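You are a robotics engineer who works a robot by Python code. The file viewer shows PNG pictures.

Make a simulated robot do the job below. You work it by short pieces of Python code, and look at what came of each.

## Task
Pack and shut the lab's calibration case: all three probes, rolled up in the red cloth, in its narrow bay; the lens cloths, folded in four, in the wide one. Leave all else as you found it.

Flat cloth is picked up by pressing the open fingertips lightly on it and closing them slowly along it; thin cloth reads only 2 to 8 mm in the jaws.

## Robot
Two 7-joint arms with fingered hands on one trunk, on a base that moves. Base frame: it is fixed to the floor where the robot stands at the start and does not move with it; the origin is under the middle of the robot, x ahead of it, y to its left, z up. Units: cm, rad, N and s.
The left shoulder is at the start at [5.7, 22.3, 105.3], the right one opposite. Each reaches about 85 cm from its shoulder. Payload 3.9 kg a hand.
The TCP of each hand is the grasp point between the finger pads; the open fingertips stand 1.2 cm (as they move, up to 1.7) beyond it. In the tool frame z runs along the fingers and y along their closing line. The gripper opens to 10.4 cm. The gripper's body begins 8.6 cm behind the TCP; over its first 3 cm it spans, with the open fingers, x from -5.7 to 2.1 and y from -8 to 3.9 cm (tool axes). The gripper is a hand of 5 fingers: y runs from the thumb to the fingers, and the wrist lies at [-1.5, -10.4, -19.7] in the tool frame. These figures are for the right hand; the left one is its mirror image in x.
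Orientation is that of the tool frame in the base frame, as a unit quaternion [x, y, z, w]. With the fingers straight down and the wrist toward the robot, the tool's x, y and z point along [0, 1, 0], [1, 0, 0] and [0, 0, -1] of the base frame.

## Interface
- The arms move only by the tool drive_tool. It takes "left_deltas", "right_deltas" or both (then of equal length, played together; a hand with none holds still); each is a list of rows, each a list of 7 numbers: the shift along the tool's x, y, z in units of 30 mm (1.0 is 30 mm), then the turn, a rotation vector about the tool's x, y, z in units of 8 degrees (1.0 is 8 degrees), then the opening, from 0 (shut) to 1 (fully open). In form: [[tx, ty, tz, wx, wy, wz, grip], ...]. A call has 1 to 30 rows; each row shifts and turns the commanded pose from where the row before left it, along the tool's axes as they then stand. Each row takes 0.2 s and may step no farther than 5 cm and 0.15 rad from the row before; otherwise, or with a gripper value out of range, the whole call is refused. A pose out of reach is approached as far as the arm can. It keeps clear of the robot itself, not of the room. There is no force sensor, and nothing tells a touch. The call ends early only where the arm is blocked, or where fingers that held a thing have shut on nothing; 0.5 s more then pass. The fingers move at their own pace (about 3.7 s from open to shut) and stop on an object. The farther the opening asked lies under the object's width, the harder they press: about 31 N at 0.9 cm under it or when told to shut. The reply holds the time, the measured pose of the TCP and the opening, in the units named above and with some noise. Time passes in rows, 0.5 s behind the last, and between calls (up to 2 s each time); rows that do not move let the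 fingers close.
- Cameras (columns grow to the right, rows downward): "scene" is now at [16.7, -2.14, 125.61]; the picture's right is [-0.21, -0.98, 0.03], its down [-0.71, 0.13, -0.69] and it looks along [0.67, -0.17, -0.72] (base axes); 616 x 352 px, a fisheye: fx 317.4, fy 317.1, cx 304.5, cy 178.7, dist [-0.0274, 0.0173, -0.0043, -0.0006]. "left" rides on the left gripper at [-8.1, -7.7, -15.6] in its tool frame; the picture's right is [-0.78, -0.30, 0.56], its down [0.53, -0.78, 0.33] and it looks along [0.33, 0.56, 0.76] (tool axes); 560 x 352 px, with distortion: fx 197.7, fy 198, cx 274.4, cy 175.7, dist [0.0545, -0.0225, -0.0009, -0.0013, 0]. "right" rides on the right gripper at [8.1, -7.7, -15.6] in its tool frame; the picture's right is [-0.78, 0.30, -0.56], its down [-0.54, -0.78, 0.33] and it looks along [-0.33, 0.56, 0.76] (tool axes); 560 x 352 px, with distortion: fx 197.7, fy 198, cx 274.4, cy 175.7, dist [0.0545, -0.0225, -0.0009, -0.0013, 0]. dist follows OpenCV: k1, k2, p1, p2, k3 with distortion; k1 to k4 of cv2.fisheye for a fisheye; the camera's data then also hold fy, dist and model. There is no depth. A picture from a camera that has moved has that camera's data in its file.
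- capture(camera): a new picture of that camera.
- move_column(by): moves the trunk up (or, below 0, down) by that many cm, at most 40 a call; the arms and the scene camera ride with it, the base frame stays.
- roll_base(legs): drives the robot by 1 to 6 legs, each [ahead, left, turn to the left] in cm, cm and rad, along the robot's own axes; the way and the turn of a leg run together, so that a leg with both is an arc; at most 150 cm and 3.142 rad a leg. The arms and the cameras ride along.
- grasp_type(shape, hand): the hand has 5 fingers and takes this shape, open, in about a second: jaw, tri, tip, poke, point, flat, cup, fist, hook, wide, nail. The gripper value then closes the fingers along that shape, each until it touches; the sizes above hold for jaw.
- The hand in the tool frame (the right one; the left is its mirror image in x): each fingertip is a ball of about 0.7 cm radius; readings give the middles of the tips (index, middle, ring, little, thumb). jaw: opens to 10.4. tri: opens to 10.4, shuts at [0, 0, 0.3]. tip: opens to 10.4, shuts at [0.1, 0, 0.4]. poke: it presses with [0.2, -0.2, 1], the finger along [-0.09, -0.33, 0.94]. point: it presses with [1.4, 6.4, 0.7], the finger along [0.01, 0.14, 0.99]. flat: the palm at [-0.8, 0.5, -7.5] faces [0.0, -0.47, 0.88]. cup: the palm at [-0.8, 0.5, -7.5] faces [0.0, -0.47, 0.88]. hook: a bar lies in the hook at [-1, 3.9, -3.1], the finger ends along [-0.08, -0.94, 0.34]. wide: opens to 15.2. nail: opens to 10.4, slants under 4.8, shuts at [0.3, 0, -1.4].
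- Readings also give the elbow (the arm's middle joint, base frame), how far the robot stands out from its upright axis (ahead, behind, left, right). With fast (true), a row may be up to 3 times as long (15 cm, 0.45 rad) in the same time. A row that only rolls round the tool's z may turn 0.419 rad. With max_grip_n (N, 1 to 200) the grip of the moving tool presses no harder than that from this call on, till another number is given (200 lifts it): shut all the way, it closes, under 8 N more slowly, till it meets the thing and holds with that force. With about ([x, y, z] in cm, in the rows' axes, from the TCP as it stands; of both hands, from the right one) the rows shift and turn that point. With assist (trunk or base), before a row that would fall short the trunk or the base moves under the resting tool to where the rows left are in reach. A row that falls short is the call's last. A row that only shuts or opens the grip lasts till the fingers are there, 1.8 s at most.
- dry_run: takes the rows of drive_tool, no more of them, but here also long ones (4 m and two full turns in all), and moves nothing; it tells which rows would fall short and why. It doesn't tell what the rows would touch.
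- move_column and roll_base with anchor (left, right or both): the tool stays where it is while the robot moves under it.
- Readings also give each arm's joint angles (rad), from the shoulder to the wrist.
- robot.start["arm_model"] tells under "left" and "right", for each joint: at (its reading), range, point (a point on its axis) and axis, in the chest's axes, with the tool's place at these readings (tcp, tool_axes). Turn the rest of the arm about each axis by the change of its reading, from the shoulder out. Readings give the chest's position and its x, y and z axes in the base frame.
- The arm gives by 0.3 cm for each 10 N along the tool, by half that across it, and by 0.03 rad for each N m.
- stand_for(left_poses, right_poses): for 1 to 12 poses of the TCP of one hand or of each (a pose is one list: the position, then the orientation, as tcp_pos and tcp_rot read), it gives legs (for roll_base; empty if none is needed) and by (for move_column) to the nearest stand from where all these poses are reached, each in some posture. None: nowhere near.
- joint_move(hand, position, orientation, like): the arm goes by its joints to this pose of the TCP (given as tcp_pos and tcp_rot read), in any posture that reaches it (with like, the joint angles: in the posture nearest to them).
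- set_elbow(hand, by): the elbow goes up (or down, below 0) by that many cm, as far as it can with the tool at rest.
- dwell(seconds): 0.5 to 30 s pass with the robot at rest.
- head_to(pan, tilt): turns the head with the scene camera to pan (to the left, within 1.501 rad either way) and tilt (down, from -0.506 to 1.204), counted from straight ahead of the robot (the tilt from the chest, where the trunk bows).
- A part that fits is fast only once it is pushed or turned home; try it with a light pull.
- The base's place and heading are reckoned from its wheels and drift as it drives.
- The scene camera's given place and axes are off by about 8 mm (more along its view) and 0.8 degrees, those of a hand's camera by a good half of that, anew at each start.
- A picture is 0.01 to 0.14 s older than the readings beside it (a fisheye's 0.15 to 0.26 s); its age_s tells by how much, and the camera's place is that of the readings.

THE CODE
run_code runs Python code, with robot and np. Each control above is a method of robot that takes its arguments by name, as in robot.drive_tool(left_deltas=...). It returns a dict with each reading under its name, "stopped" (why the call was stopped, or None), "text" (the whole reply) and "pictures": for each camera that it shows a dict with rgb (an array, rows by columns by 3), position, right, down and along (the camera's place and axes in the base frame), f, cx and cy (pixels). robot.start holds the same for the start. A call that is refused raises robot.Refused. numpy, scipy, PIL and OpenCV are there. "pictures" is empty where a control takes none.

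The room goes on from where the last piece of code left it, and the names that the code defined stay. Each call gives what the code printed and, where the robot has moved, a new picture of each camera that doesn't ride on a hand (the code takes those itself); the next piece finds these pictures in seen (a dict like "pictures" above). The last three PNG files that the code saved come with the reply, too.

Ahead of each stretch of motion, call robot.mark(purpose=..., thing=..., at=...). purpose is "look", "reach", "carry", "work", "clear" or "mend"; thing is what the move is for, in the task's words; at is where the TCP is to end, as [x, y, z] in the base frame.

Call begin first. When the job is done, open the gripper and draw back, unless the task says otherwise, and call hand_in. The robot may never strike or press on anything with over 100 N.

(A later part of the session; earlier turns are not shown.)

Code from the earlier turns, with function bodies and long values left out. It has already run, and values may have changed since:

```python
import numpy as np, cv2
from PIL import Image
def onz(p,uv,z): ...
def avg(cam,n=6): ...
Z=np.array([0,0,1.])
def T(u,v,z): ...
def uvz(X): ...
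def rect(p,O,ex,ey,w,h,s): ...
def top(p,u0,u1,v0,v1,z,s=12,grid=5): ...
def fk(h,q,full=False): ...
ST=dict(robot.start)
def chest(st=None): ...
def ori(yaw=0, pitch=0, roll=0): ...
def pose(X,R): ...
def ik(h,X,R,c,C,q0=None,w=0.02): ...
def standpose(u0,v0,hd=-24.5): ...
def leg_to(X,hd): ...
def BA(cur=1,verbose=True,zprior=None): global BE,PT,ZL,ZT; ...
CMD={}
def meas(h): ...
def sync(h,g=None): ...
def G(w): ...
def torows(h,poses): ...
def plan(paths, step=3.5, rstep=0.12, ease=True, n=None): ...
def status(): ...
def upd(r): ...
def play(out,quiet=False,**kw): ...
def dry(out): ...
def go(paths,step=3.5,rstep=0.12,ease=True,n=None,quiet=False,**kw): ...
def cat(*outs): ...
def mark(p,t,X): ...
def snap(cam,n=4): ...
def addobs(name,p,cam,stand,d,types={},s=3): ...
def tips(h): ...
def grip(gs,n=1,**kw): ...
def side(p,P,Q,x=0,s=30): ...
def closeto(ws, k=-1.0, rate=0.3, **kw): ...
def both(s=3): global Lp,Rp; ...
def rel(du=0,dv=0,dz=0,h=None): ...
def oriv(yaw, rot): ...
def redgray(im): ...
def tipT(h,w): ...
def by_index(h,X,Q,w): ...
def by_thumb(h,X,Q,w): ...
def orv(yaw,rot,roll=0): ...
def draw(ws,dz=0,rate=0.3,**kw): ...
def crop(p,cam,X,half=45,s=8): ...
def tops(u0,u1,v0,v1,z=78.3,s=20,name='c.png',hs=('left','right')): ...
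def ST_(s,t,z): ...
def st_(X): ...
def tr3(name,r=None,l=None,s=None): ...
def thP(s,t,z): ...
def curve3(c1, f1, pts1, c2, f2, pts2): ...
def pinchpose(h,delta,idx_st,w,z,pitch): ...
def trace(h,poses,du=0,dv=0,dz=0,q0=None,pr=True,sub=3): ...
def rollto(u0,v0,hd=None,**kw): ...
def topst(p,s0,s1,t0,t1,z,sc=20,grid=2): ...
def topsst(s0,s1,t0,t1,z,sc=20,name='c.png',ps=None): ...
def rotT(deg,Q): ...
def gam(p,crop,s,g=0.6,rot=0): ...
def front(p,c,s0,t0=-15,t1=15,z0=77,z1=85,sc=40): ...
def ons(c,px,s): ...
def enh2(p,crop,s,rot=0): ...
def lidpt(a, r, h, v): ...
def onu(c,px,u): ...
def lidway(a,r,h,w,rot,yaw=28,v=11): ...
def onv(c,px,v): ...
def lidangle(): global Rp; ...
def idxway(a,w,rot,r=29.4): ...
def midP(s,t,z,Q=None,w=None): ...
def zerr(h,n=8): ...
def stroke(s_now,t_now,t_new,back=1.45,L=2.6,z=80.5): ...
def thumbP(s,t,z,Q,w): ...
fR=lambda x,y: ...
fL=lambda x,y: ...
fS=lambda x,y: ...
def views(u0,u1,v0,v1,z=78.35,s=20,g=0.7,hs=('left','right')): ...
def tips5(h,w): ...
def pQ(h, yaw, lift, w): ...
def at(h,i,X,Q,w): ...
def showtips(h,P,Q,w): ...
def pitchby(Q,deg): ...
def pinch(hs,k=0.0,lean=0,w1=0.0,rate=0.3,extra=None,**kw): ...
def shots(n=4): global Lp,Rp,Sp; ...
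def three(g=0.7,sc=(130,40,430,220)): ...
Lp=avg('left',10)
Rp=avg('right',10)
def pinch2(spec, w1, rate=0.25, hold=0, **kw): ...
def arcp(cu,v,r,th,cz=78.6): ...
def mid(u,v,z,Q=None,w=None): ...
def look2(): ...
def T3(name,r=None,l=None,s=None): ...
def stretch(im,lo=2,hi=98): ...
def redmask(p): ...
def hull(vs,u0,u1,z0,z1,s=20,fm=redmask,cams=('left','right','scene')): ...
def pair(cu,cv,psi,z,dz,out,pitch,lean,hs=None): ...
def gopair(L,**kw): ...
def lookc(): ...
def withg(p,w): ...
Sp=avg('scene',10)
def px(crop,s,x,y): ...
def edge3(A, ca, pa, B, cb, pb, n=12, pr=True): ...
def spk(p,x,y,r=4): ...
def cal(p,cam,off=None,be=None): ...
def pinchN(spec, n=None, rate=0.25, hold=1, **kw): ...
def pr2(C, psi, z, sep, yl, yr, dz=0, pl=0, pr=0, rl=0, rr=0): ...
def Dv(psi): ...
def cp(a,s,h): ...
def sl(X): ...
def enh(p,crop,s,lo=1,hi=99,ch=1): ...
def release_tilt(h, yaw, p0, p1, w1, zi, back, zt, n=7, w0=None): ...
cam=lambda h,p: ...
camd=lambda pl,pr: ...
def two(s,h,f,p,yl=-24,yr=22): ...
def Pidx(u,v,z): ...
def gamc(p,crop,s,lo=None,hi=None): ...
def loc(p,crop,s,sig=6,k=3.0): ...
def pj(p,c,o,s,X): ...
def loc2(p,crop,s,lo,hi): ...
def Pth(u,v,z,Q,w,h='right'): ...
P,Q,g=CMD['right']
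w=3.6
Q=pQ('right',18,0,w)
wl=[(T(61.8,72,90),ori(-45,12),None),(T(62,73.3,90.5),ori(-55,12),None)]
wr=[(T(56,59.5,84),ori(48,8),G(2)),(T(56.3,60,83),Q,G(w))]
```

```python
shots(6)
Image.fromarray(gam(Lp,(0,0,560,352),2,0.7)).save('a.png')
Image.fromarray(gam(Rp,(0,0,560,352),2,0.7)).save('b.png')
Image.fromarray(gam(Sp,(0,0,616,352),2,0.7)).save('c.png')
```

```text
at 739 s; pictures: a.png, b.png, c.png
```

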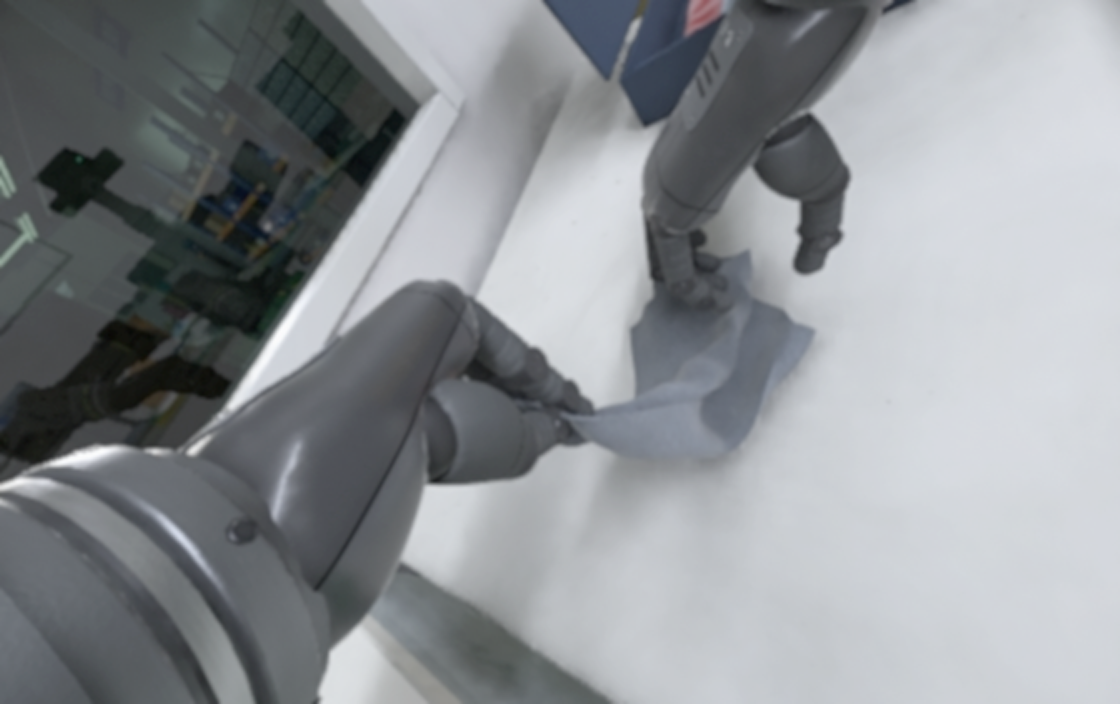

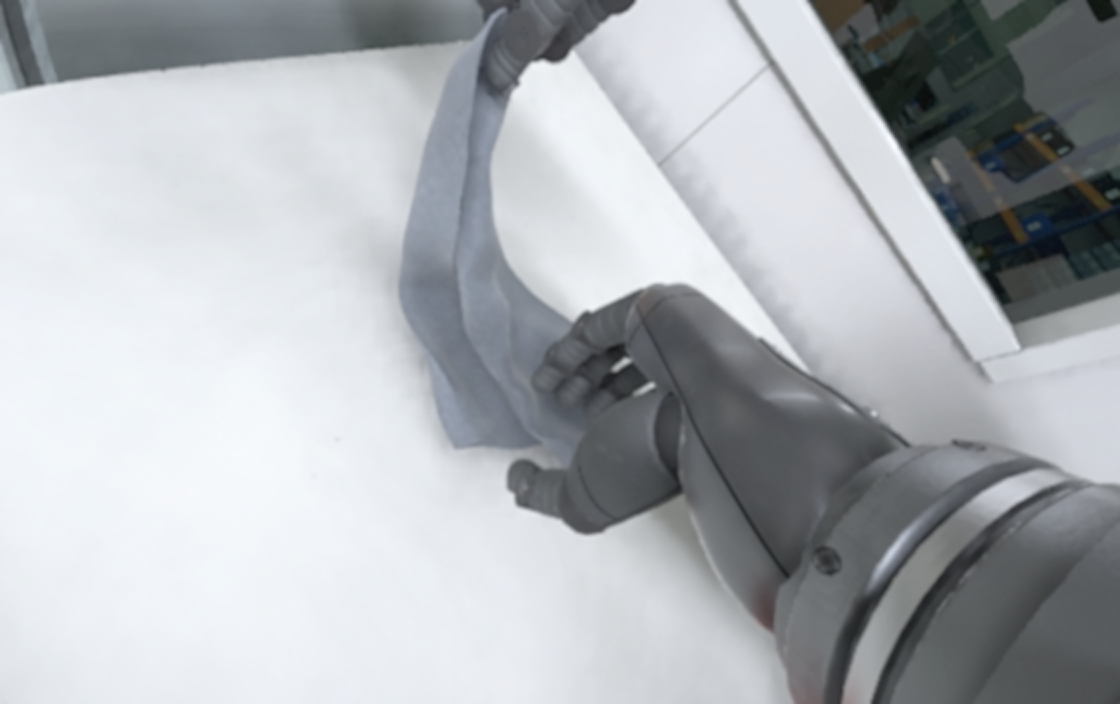

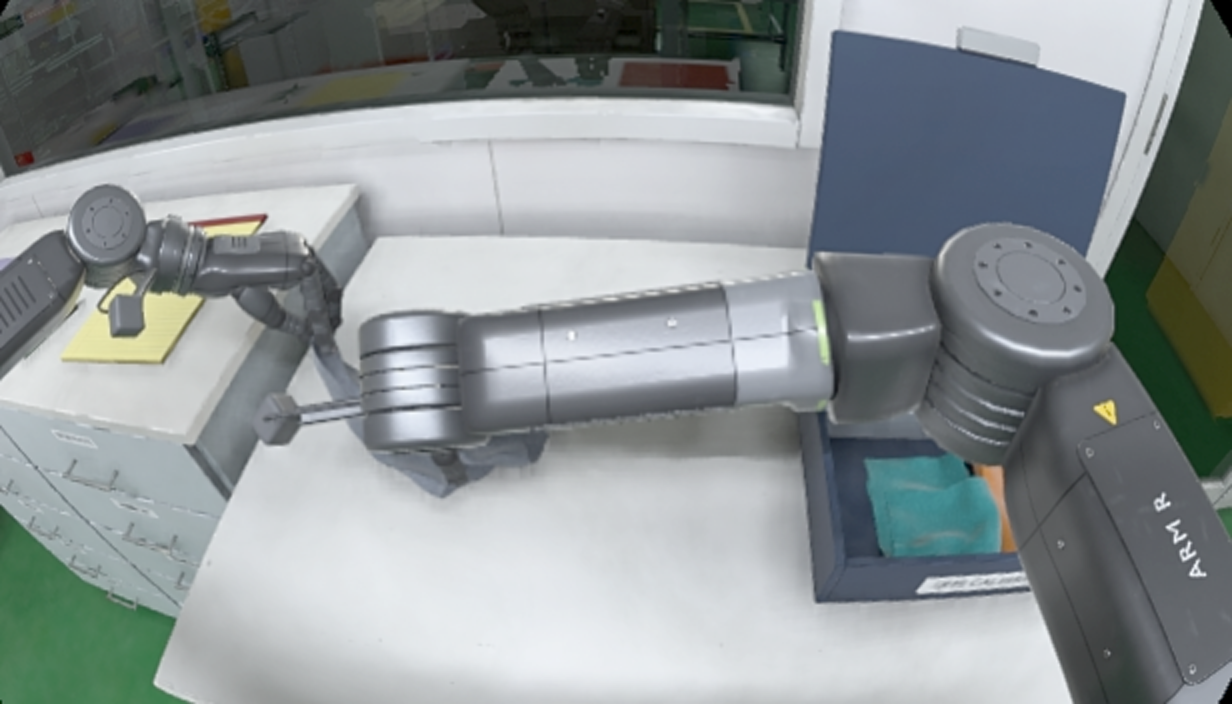

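```python
Image.fromarray(gamc(Lp,(270,100,430,250),7,40,200)).save('a.png')
Image.fromarray(gamc(Rp,(180,0,330,250),5,40,220)).save('b.png')
Image.fromarray(gamc(Sp,(140,150,290,260),8,30,200)).save('c.png')
X=T3('P',r=px((170,80),6,345,867),l=px((300,70),5,538,480))
```

```text
P [54.   61.56 78.58] [0.6, 0.5]
at 739 s; pictures: a.png, b.png, c.png
```

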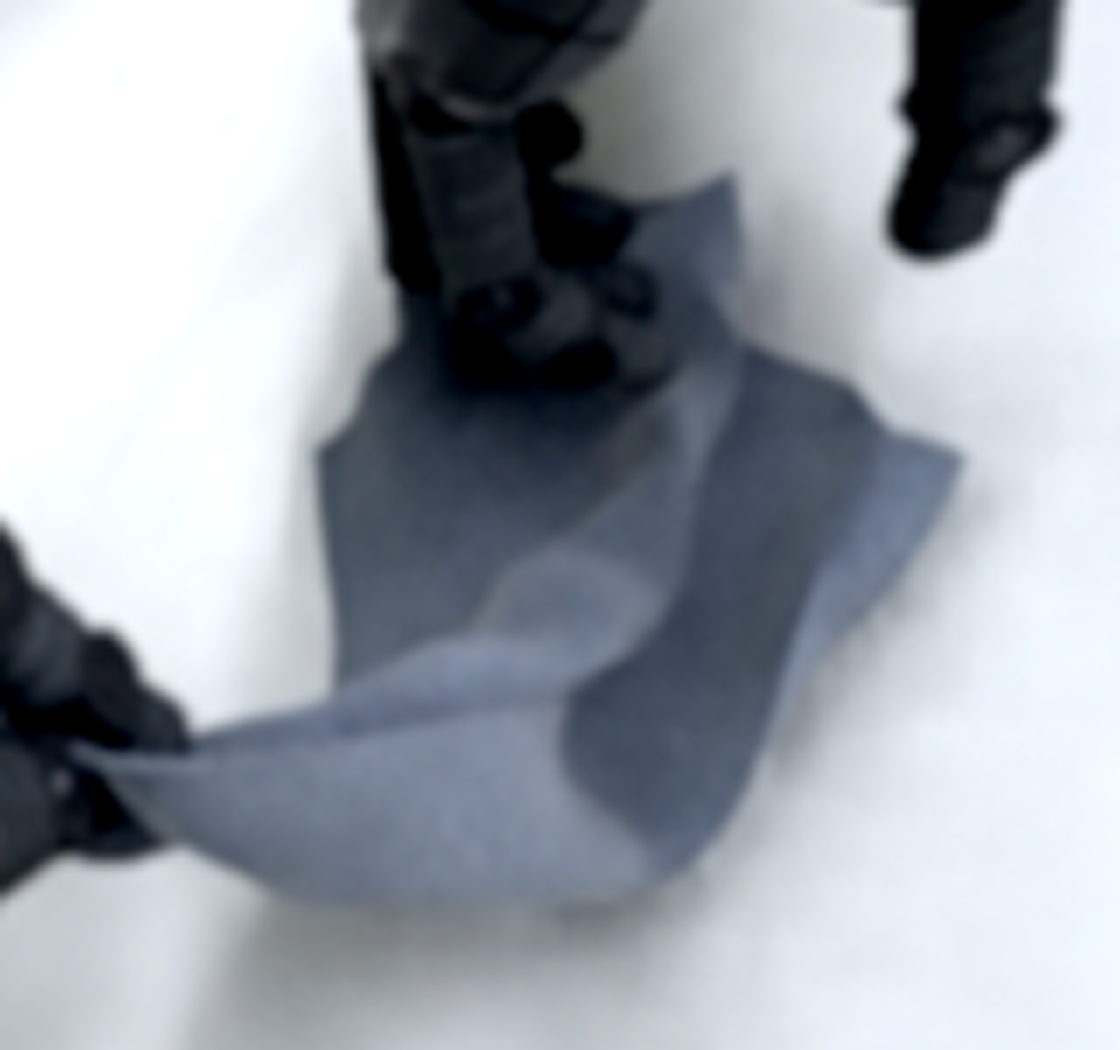

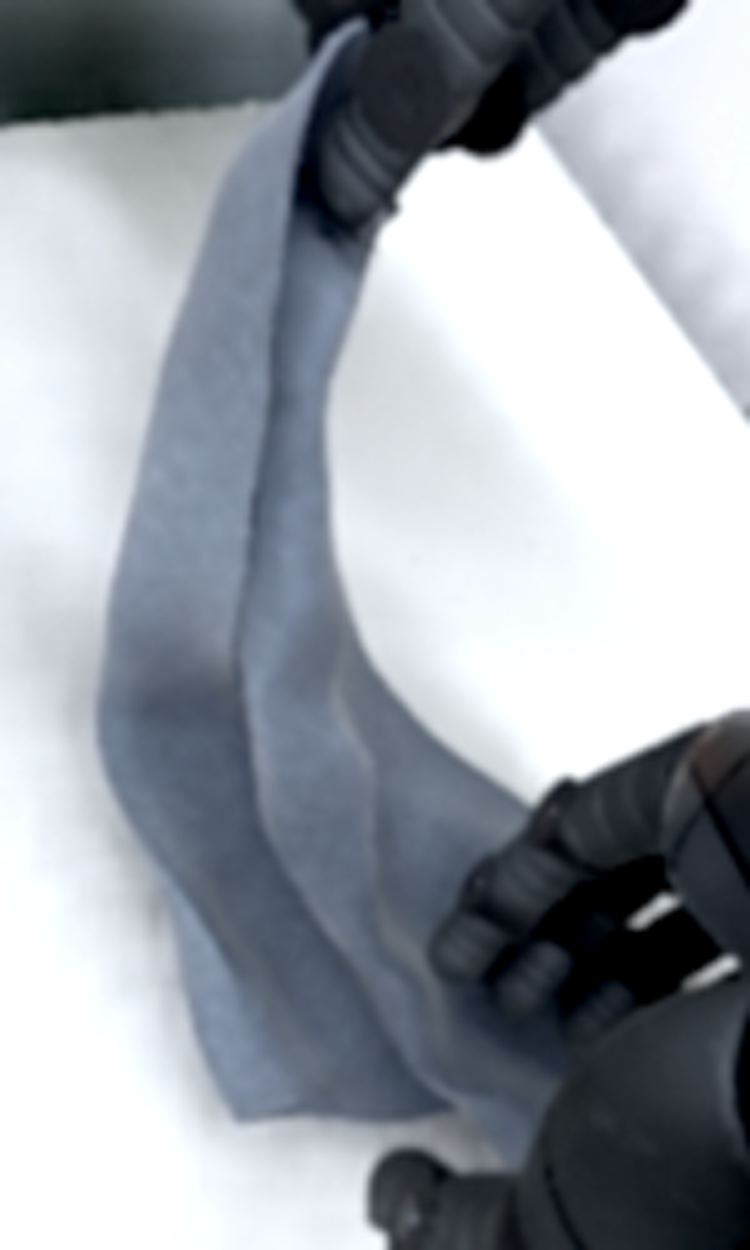

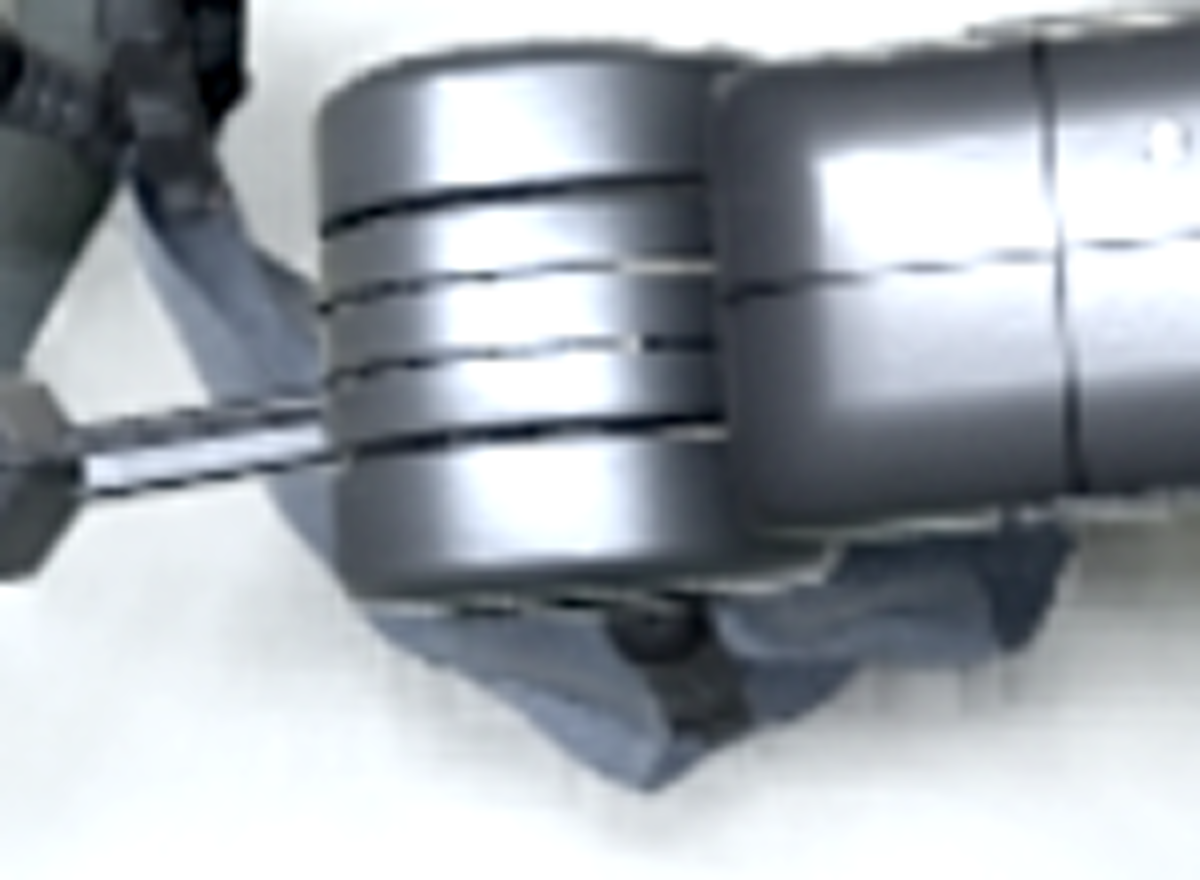

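```python
Lo=(270,100);Ro=(180,0)
P_=T3('P',r=px(Ro,5,237,1119),l=px(Lo,7,965,460),s=px((140,150),8,648,793))
T3('crest',r=px(Ro,5,310,1105),l=px(Lo,7,880,425))
T3('crest2',r=px(Ro,5,350,1113),l=px(Lo,7,850,385))
T3('C under',r=px(Ro,5,452,1110),l=px(Lo,7,748,347))
for nm,q in [('foldL1',(820,650)),('foldL2',(780,730)),('foldL3',(740,820)),('foldL4',(690,872))]:
    print(nm,[uvz(onz(cal(Lp,'left'),px(Lo,7,*q),z)).round(1).tolist() for z in(78.5,79.5,80.5)])
for nm,q in [('foldR1',(200,1030)),('foldR2',(180,960)),('foldR3',(168,885)),('foldR4',(110,770))]:
    print(nm,[uvz(onz(cal(Rp,'right'),px(Ro,5,*q),z)).round(1).tolist() for z in(78.5,79.5,80.5)])
views(48,74,48,78,78.6,30,0.7,hs=('right',))
```

```text
P [53.91 61.69 78.86] [0.8, 0.4, 0.2]
crest [55.36 60.65 78.72] [0.9, 0.8]
crest2 [55.83 59.87 79.01] [0.6, 0.5]
C under [58.27 57.68 77.97] [2.1, 1.8]
foldL1 [[56.0, 65.4, 78.5], [55.7, 65.8, 79.5], [55.5, 66.3, 80.5]]
foldL2 [[56.5, 67.0, 78.5], [56.2, 67.4, 79.5], [55.9, 67.8, 80.5]]
foldL3 [[57.0, 68.8, 78.5], [56.7, 69.1, 79.5], [56.4, 69.4, 80.5]]
foldL4 [[57.8, 69.8, 78.5], [57.4, 70.1, 79.5], [57.1, 70.4, 80.5]]
foldR1 [[54.9, 63.5, 78.5], [54.5, 63.6, 79.5], [54.0, 63.7, 80.5]]
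foldR2 [[55.7, 64.9, 78.5], [55.2, 64.9, 79.5], [54.7, 65.0, 80.5]]
foldR3 [[56.7, 66.4, 78.5], [56.2, 66.3, 79.5], [55.7, 66.3, 80.5]]
foldR4 [[57.7, 69.1, 78.5], [57.1, 69.0, 79.5], [56.5, 68.8, 80.5]]
at 739 s; pictures: a.png, b.png, c.png
```

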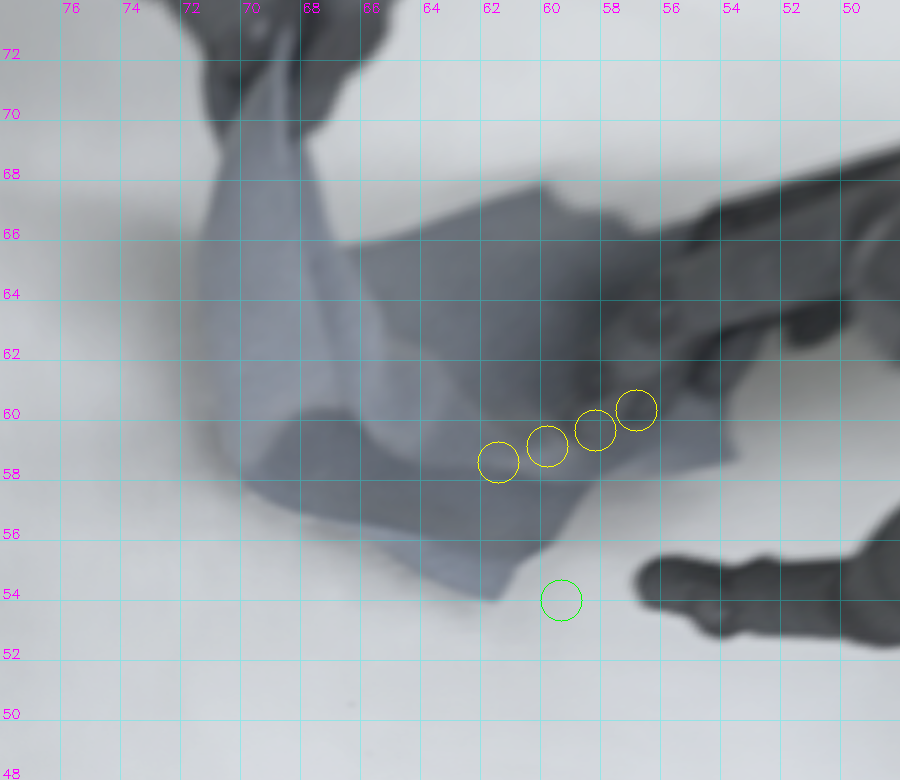

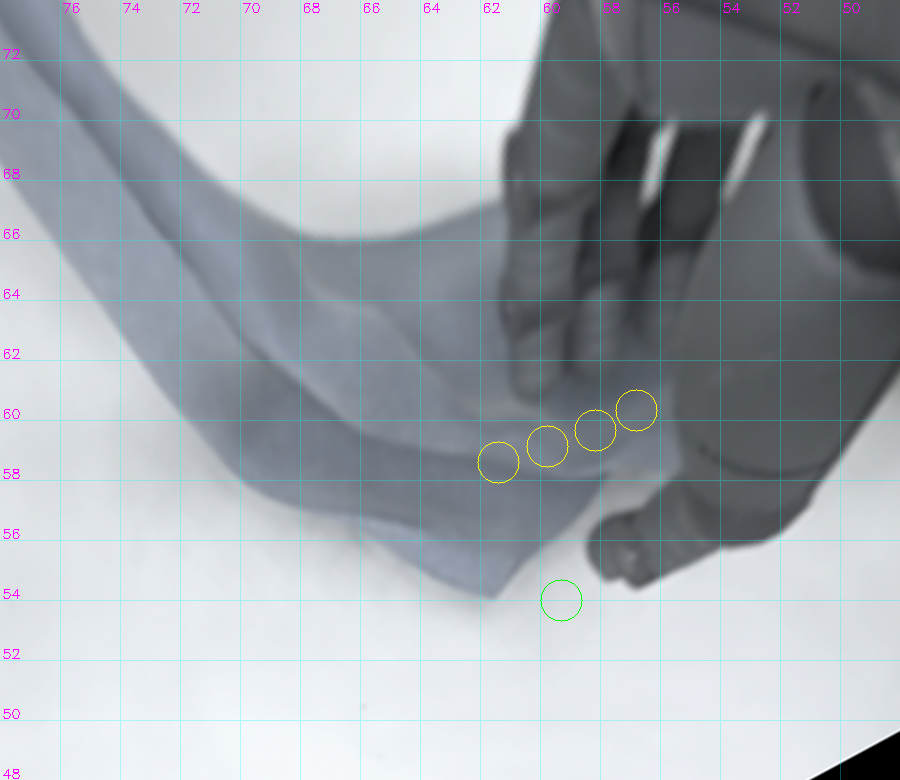

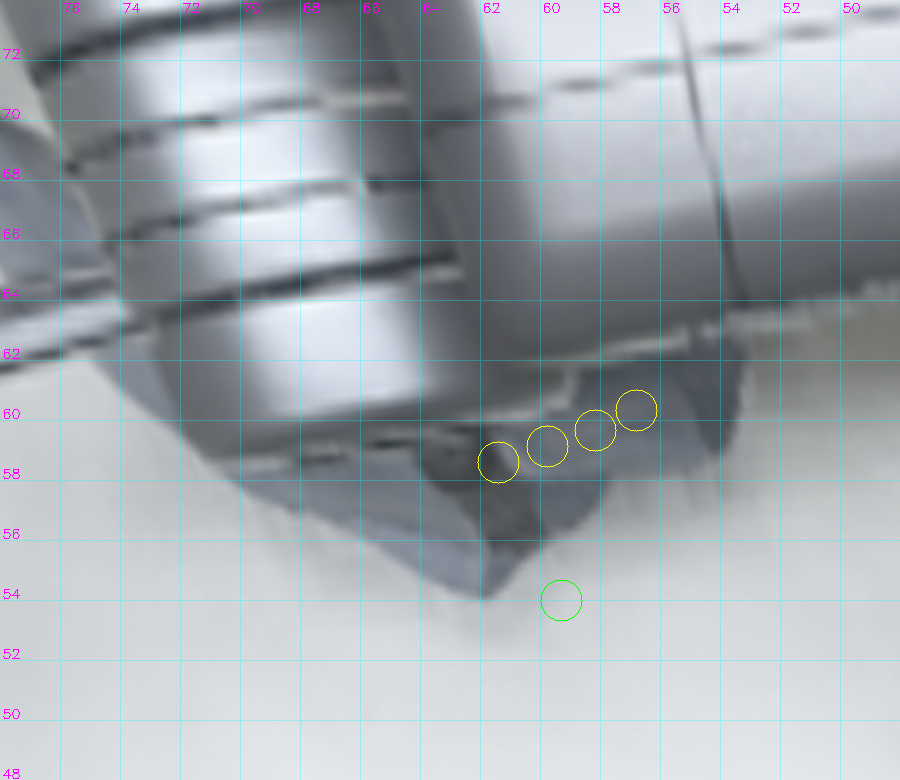

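```python
shots(16)
def sharp(p,crop,s,lo,hi,amt=1.5,sig=1.3):
    im=p['rgb'].astype(np.float32).mean(2)
    im=im+amt*(im-cv2.GaussianBlur(im,(0,0),sig))
    im=im[crop[1]:crop[3],crop[0]:crop[2]]
    im=cv2.resize(im,None,fx=s,fy=s,interpolation=cv2.INTER_CUBIC); return (np.clip((im-lo)/(hi-lo),0,1)*255).astype(np.uint8)
print(Lp['rgb'][165,385],Lp['rgb'][172,398],Rp['rgb'][212,245],Rp['rgb'][215,230])
Image.fromarray(sharp(Lp,(350,115,420,220),11,45,135)).save('a.png')
Image.fromarray(sharp(Rp,(195,150,295,240),11,70,165)).save('b.png')
Image.fromarray(sharp(Sp,(180,215,280,255),12,40,150)).save('c.png')
```

```text
[73 79 88] [ 94 102 118] [ 89  97 107] [111 120 138]
at 739 s; pictures: a.png, b.png, c.png
```

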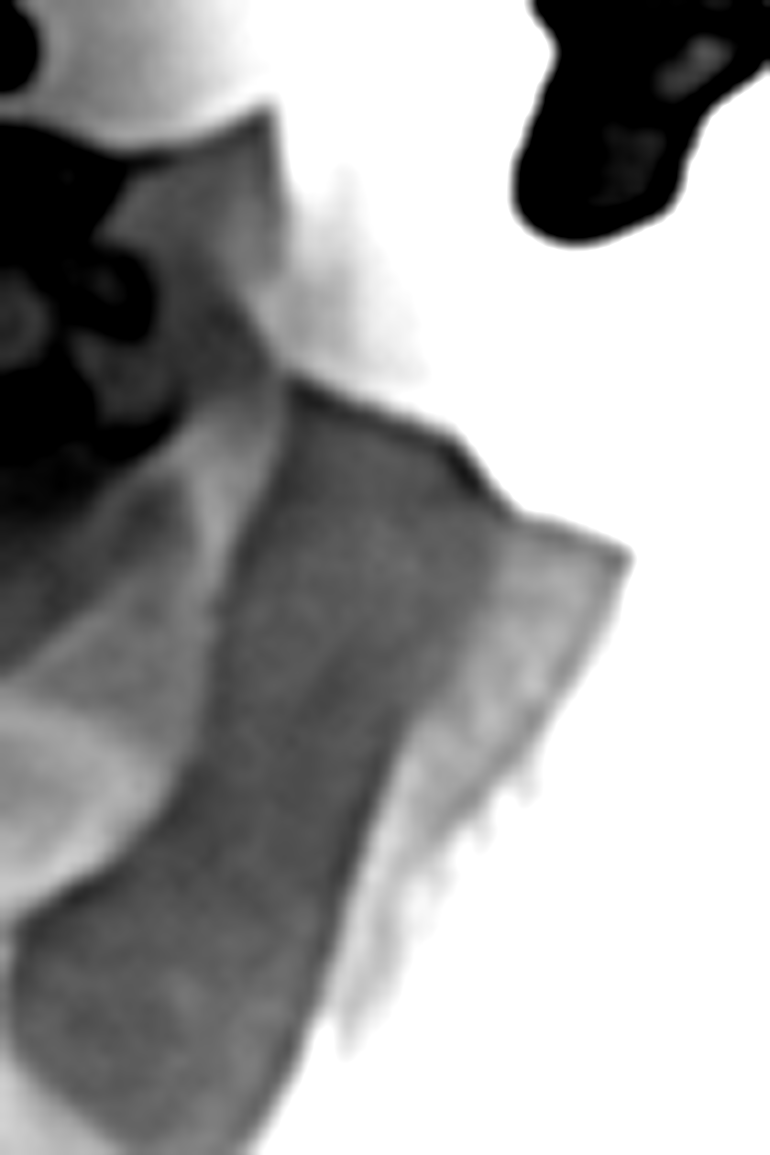

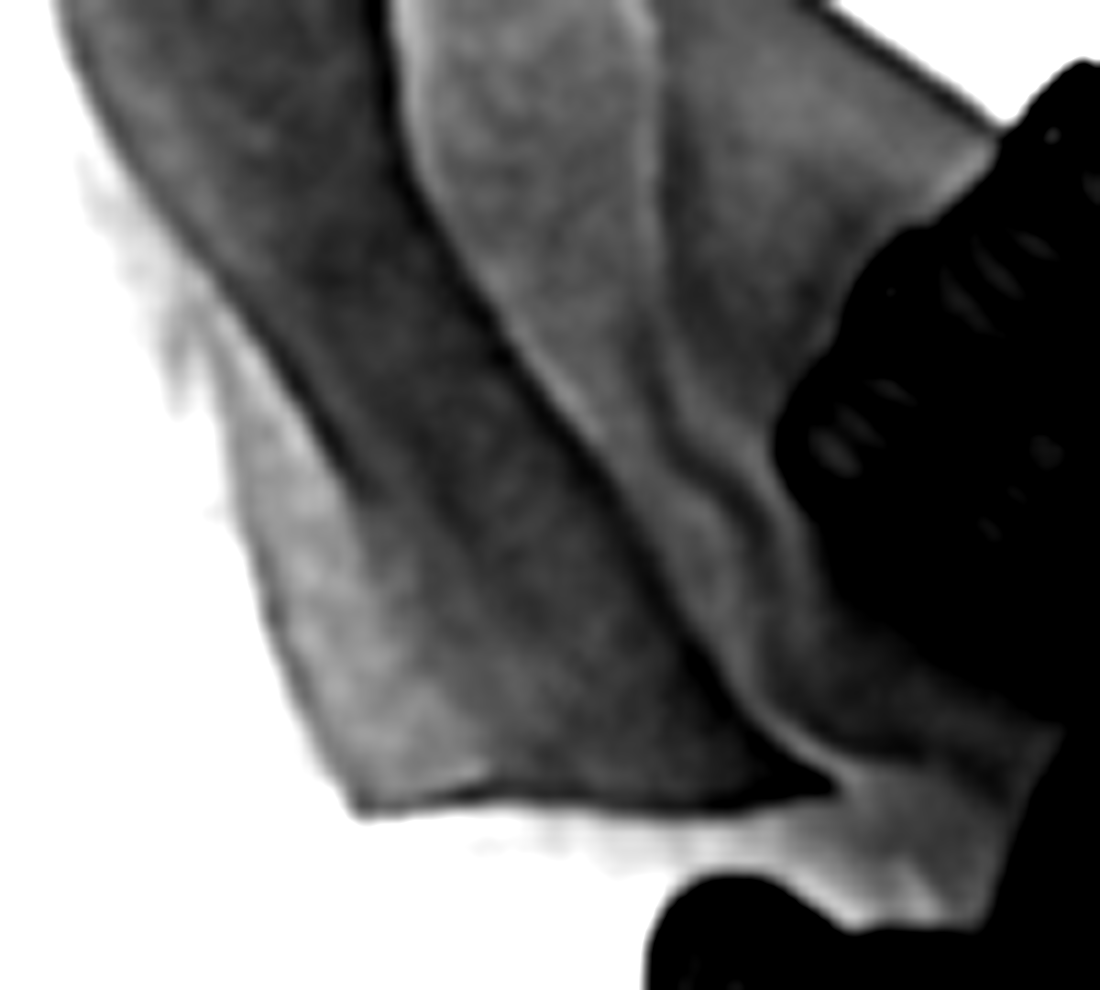

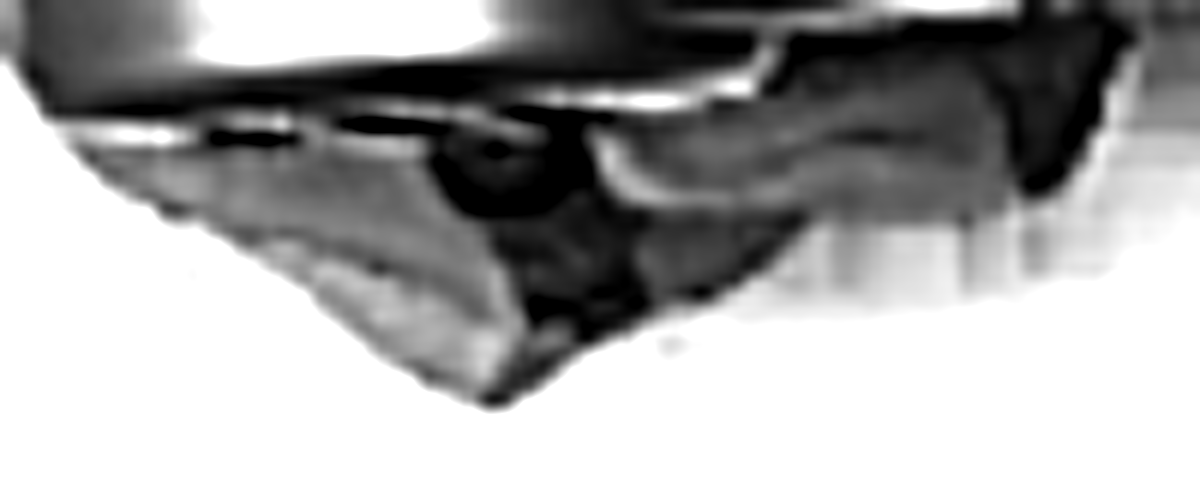

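```python
w0=3.5
Q=pQ('right',70,20,w0)
Pg=Pth(55.95,61.3,78.65,Q,w0); showtips('right',Pg,Q,w0)
path={'right':[(Pg+Z*2.6,Q,G(w0))]}
pl=plan(path,3.5,0.12,True,None)
print(len(pl['right'])); print(dry(pl))
print(camd(CMD['left'],(Pg,Q)))
```

```text
right [56.72 63.69 79.07] [[57.2, 66.2, 78.6], [58.7, 65.6, 79.2], [60.0, 65.1, 80.1], [60.9, 64.9, 81.8], [56.0, 61.3, 78.6]]
10
DRY 10 every row is in reach
right fingertips at the last pose, as now bent (base frame): [[79.5, 36.5, 81.3], [80.6, 35.4, 81.9], [81.7, 34.3, 82.7], [82.4, 33.7, 84.5], [76.3, 32.6, 81.3]]
{'stopped': None, 'text': 'every row is in reach\nright fingertips at the last pose, as now bent (base frame): [[79.5, 36.5, 81.3], [80.6, 35.4, 81.9], [81.7, 34.3, 82.7], [82.4, 33.7, 84.5], [76.3, 32.6, 81.3]]', 'every row is in reach': '', 'right fingertips at the last pose, as now bent (base frame)': [[79.5, 36.5, 81.3], [80.6, 35.4, 81.9], [81.7, 34.3, 82.7], [82.4, 33.7, 84.5], [76.3, 32.6, 81.3]], 'pictures': {}}
23.3
at 739 s; pictures: scene
```

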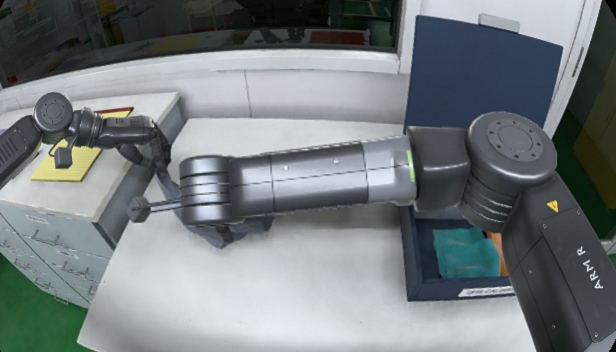

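```python
mark('reach','grey lens cloth, second hold',Pg)
go(path)
status()
shots(10)
Image.fromarray(gam(Rp,(140,60,370,330),4,0.7)).save('b.png')
Image.fromarray(gamc(Lp,(270,90,440,250),6,40,200)).save('a.png')
Image.fromarray(gamc(Sp,(140,150,300,260),8,30,200)).save('c.png')
```

```text
left at [62.03 73.32 90.48] err [ 0.03  0.02 -0.02] rot [-0.1  0.   0.1] w 0.0 q [ 2.04  1.25 -1.87  1.62  2.26 -0.89 -0.84] elb [ 26.  94. 108.]
right at [56.75 63.73 81.71] err [0.03 0.04 0.04] rot [ 0.1 -0.3 -0.2] w 3.52 q [ 1.63 -0.1  -1.62  1.5   0.83 -1.01  0.49] elb [ 47.  24. 102.]
chest [ 10.65  41.27 105.89] clock 741.5
left at [62.03 73.32 90.48] err [ 0.03  0.02 -0.02] rot [-0.1  0.   0.1] w 0.0 q [ 2.04  1.25 -1.87  1.62  2.26 -0.89 -0.84] elb [ 26.  94. 108.]
right at [56.75 63.73 81.71] err [0.03 0.04 0.04] rot [ 0.1 -0.3 -0.2] w 3.52 q [ 1.63 -0.1  -1.62  1.5   0.83 -1.01  0.49] elb [ 47.  24. 102.]
chest [ 10.65  41.27 105.89] clock 741.5
at 741 s; pictures: scene, b.png, a.png, c.png
```

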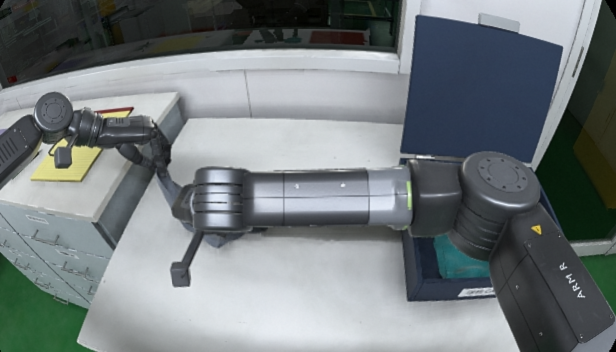

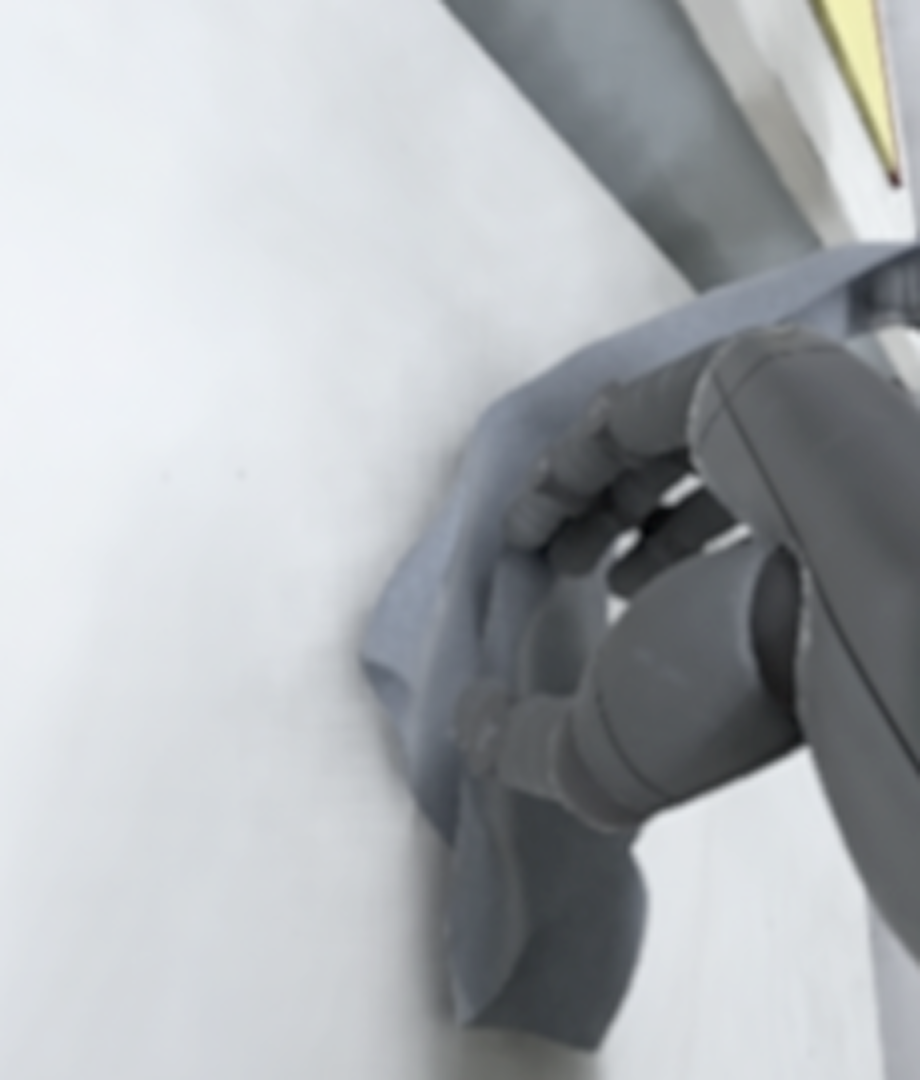

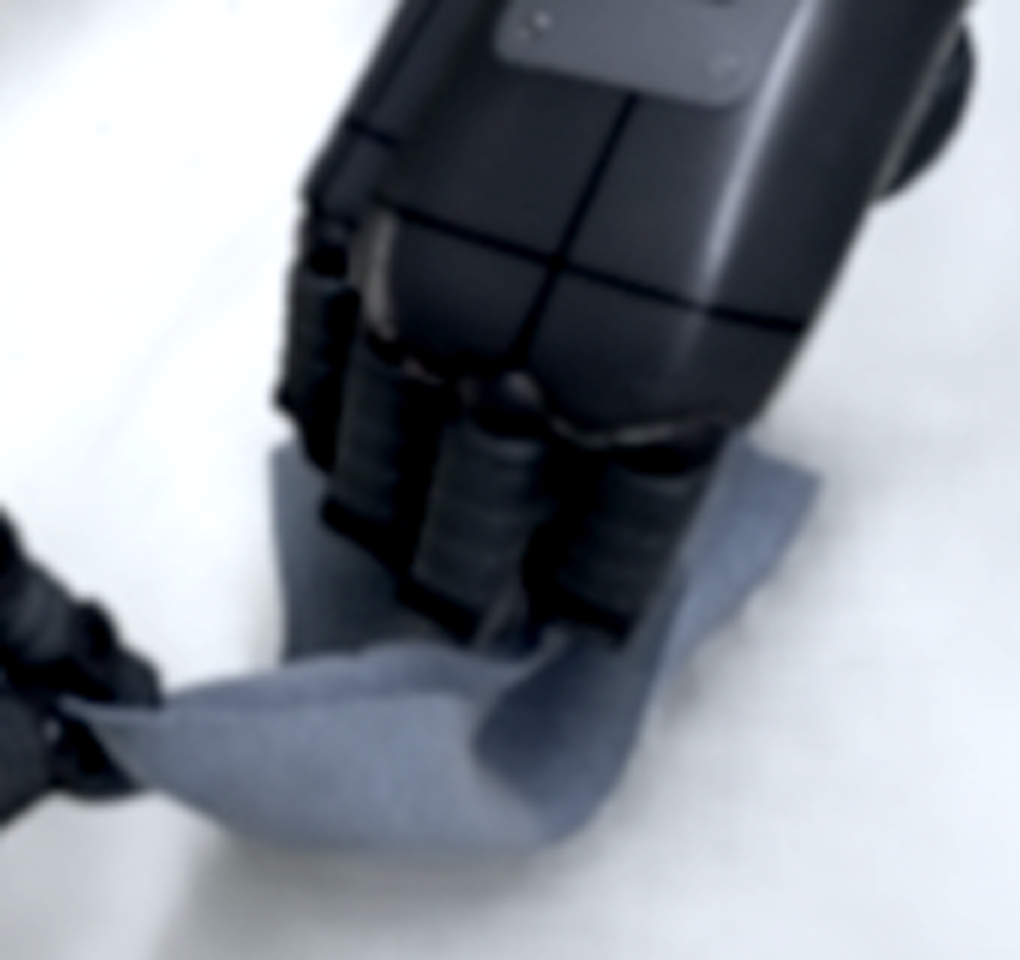

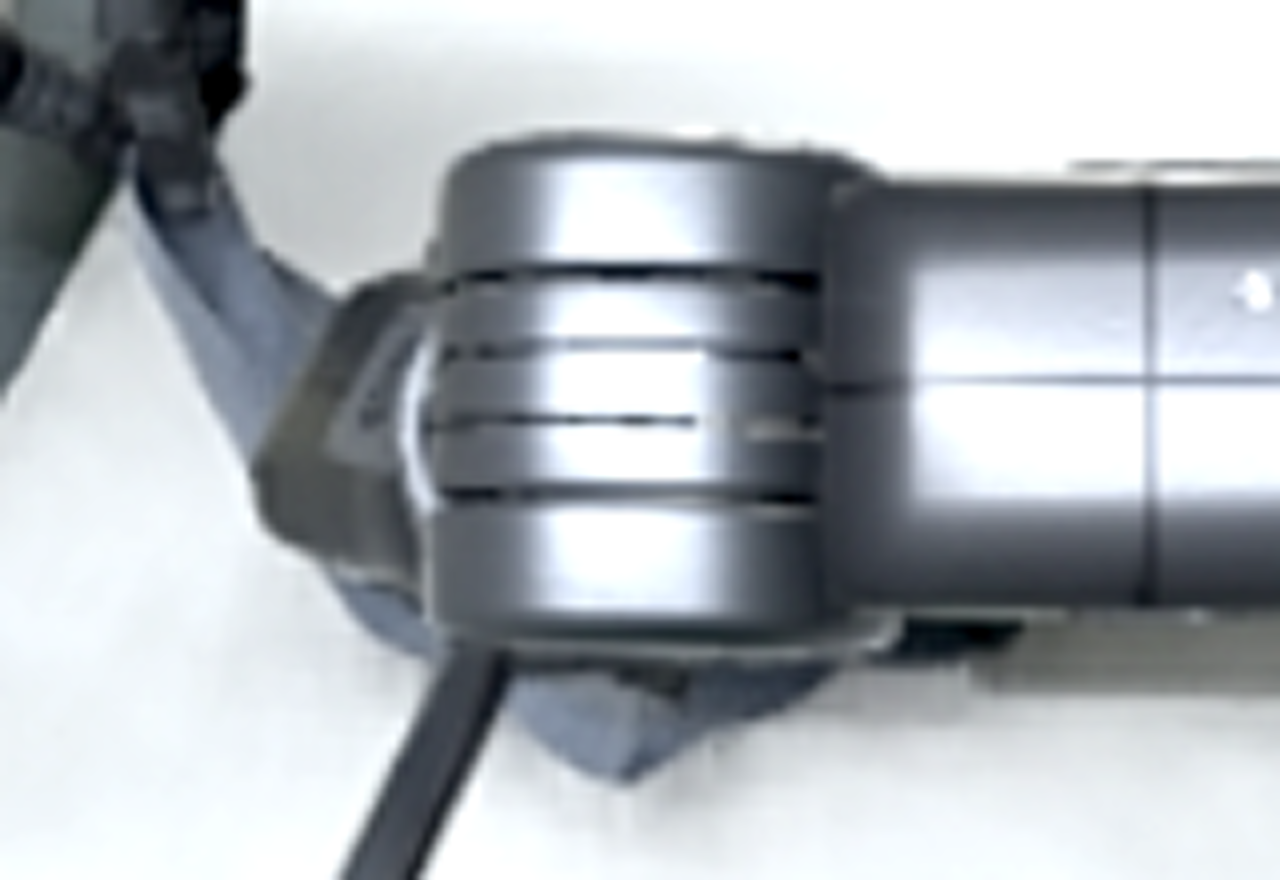

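```python
shots(16)
print(Rp['rgb'][215,240],Rp['rgb'][232,238],Rp['rgb'][245,248])
Image.fromarray(sharp(Rp,(220,170,295,285),10,60,150,1.2)).save('b.png')
Image.fromarray(gamc(Rp,(215,150,315,330),6,40,170)).save('a.png')
Image.fromarray(sharp(Sp,(195,225,255,255),16,40,150,1.0)).save('c.png')
```

```text
[113 123 141] [ 82  90 104] [68 75 84]
at 741 s; pictures: b.png, a.png, c.png
```

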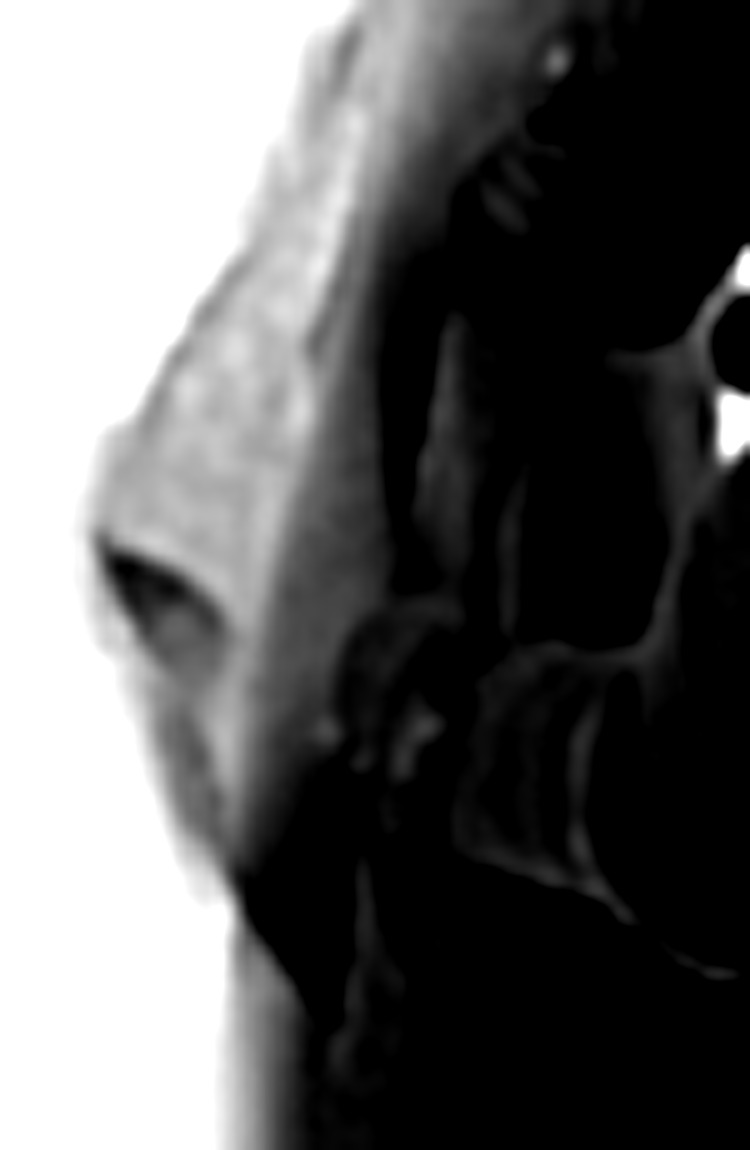

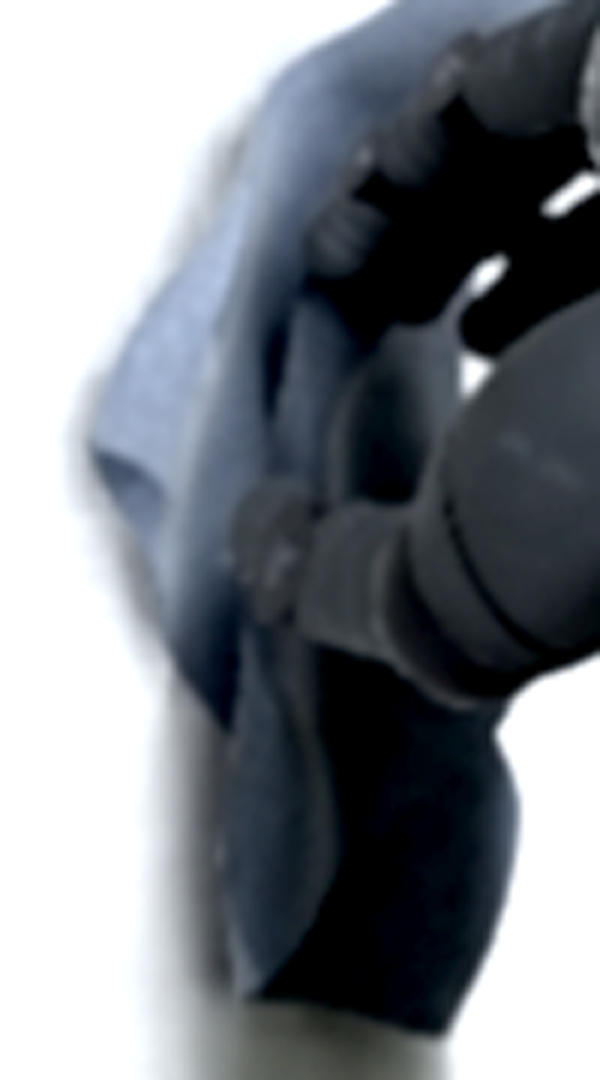

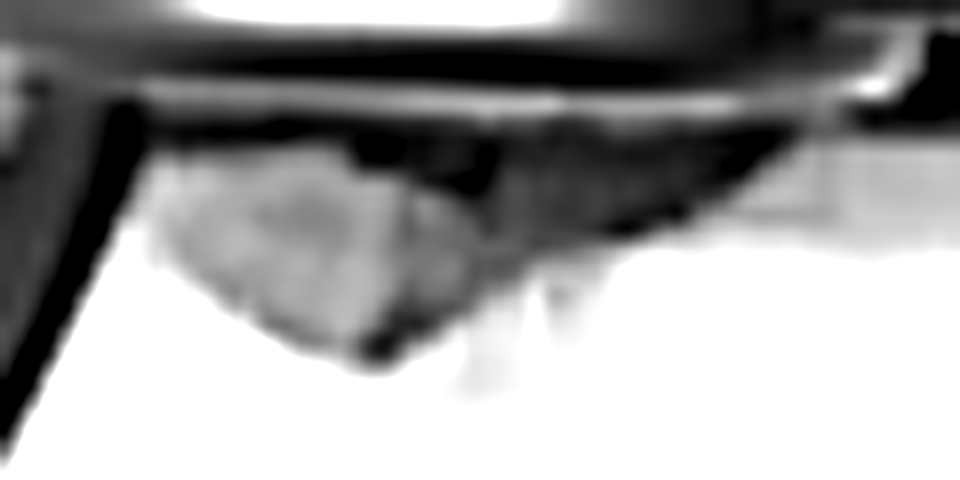

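```python
Pg=Pth(55.75,61.45,78.63,Q,w0); showtips('right',Pg,Q,w0)
go({'right':[(Pg,Q,G(w0))]},n=4)
shots(6)
Image.fromarray(gamc(Rp,(190,130,340,330),5,30,190)).save('a.png')
Image.fromarray(gamc(Lp,(270,90,440,250),6,40,200)).save('b.png')
```

```text
right [56.52 63.84 79.05] [[57.0, 66.3, 78.6], [58.5, 65.8, 79.2], [59.8, 65.2, 80.1], [60.7, 65.1, 81.8], [55.8, 61.5, 78.6]]
left at [61.98 73.33 90.48] err [-0.02  0.03 -0.02] rot [-0.1  0.   0.1] w 0.0 q [ 2.03  1.25 -1.87  1.61  2.26 -0.89 -0.84] elb [ 26.  94. 108.]
right at [56.39 63.94 79.38] err [-0.13  0.1   0.33] rot [-0.  -0.2 -0.2] w 3.59 q [ 1.54 -0.11 -1.6   1.48  0.75 -1.03  0.46] elb [46. 24. 99.]
chest [ 10.52  41.23 105.95] clock 742.8
at 743 s; pictures: scene, a.png, b.png
```

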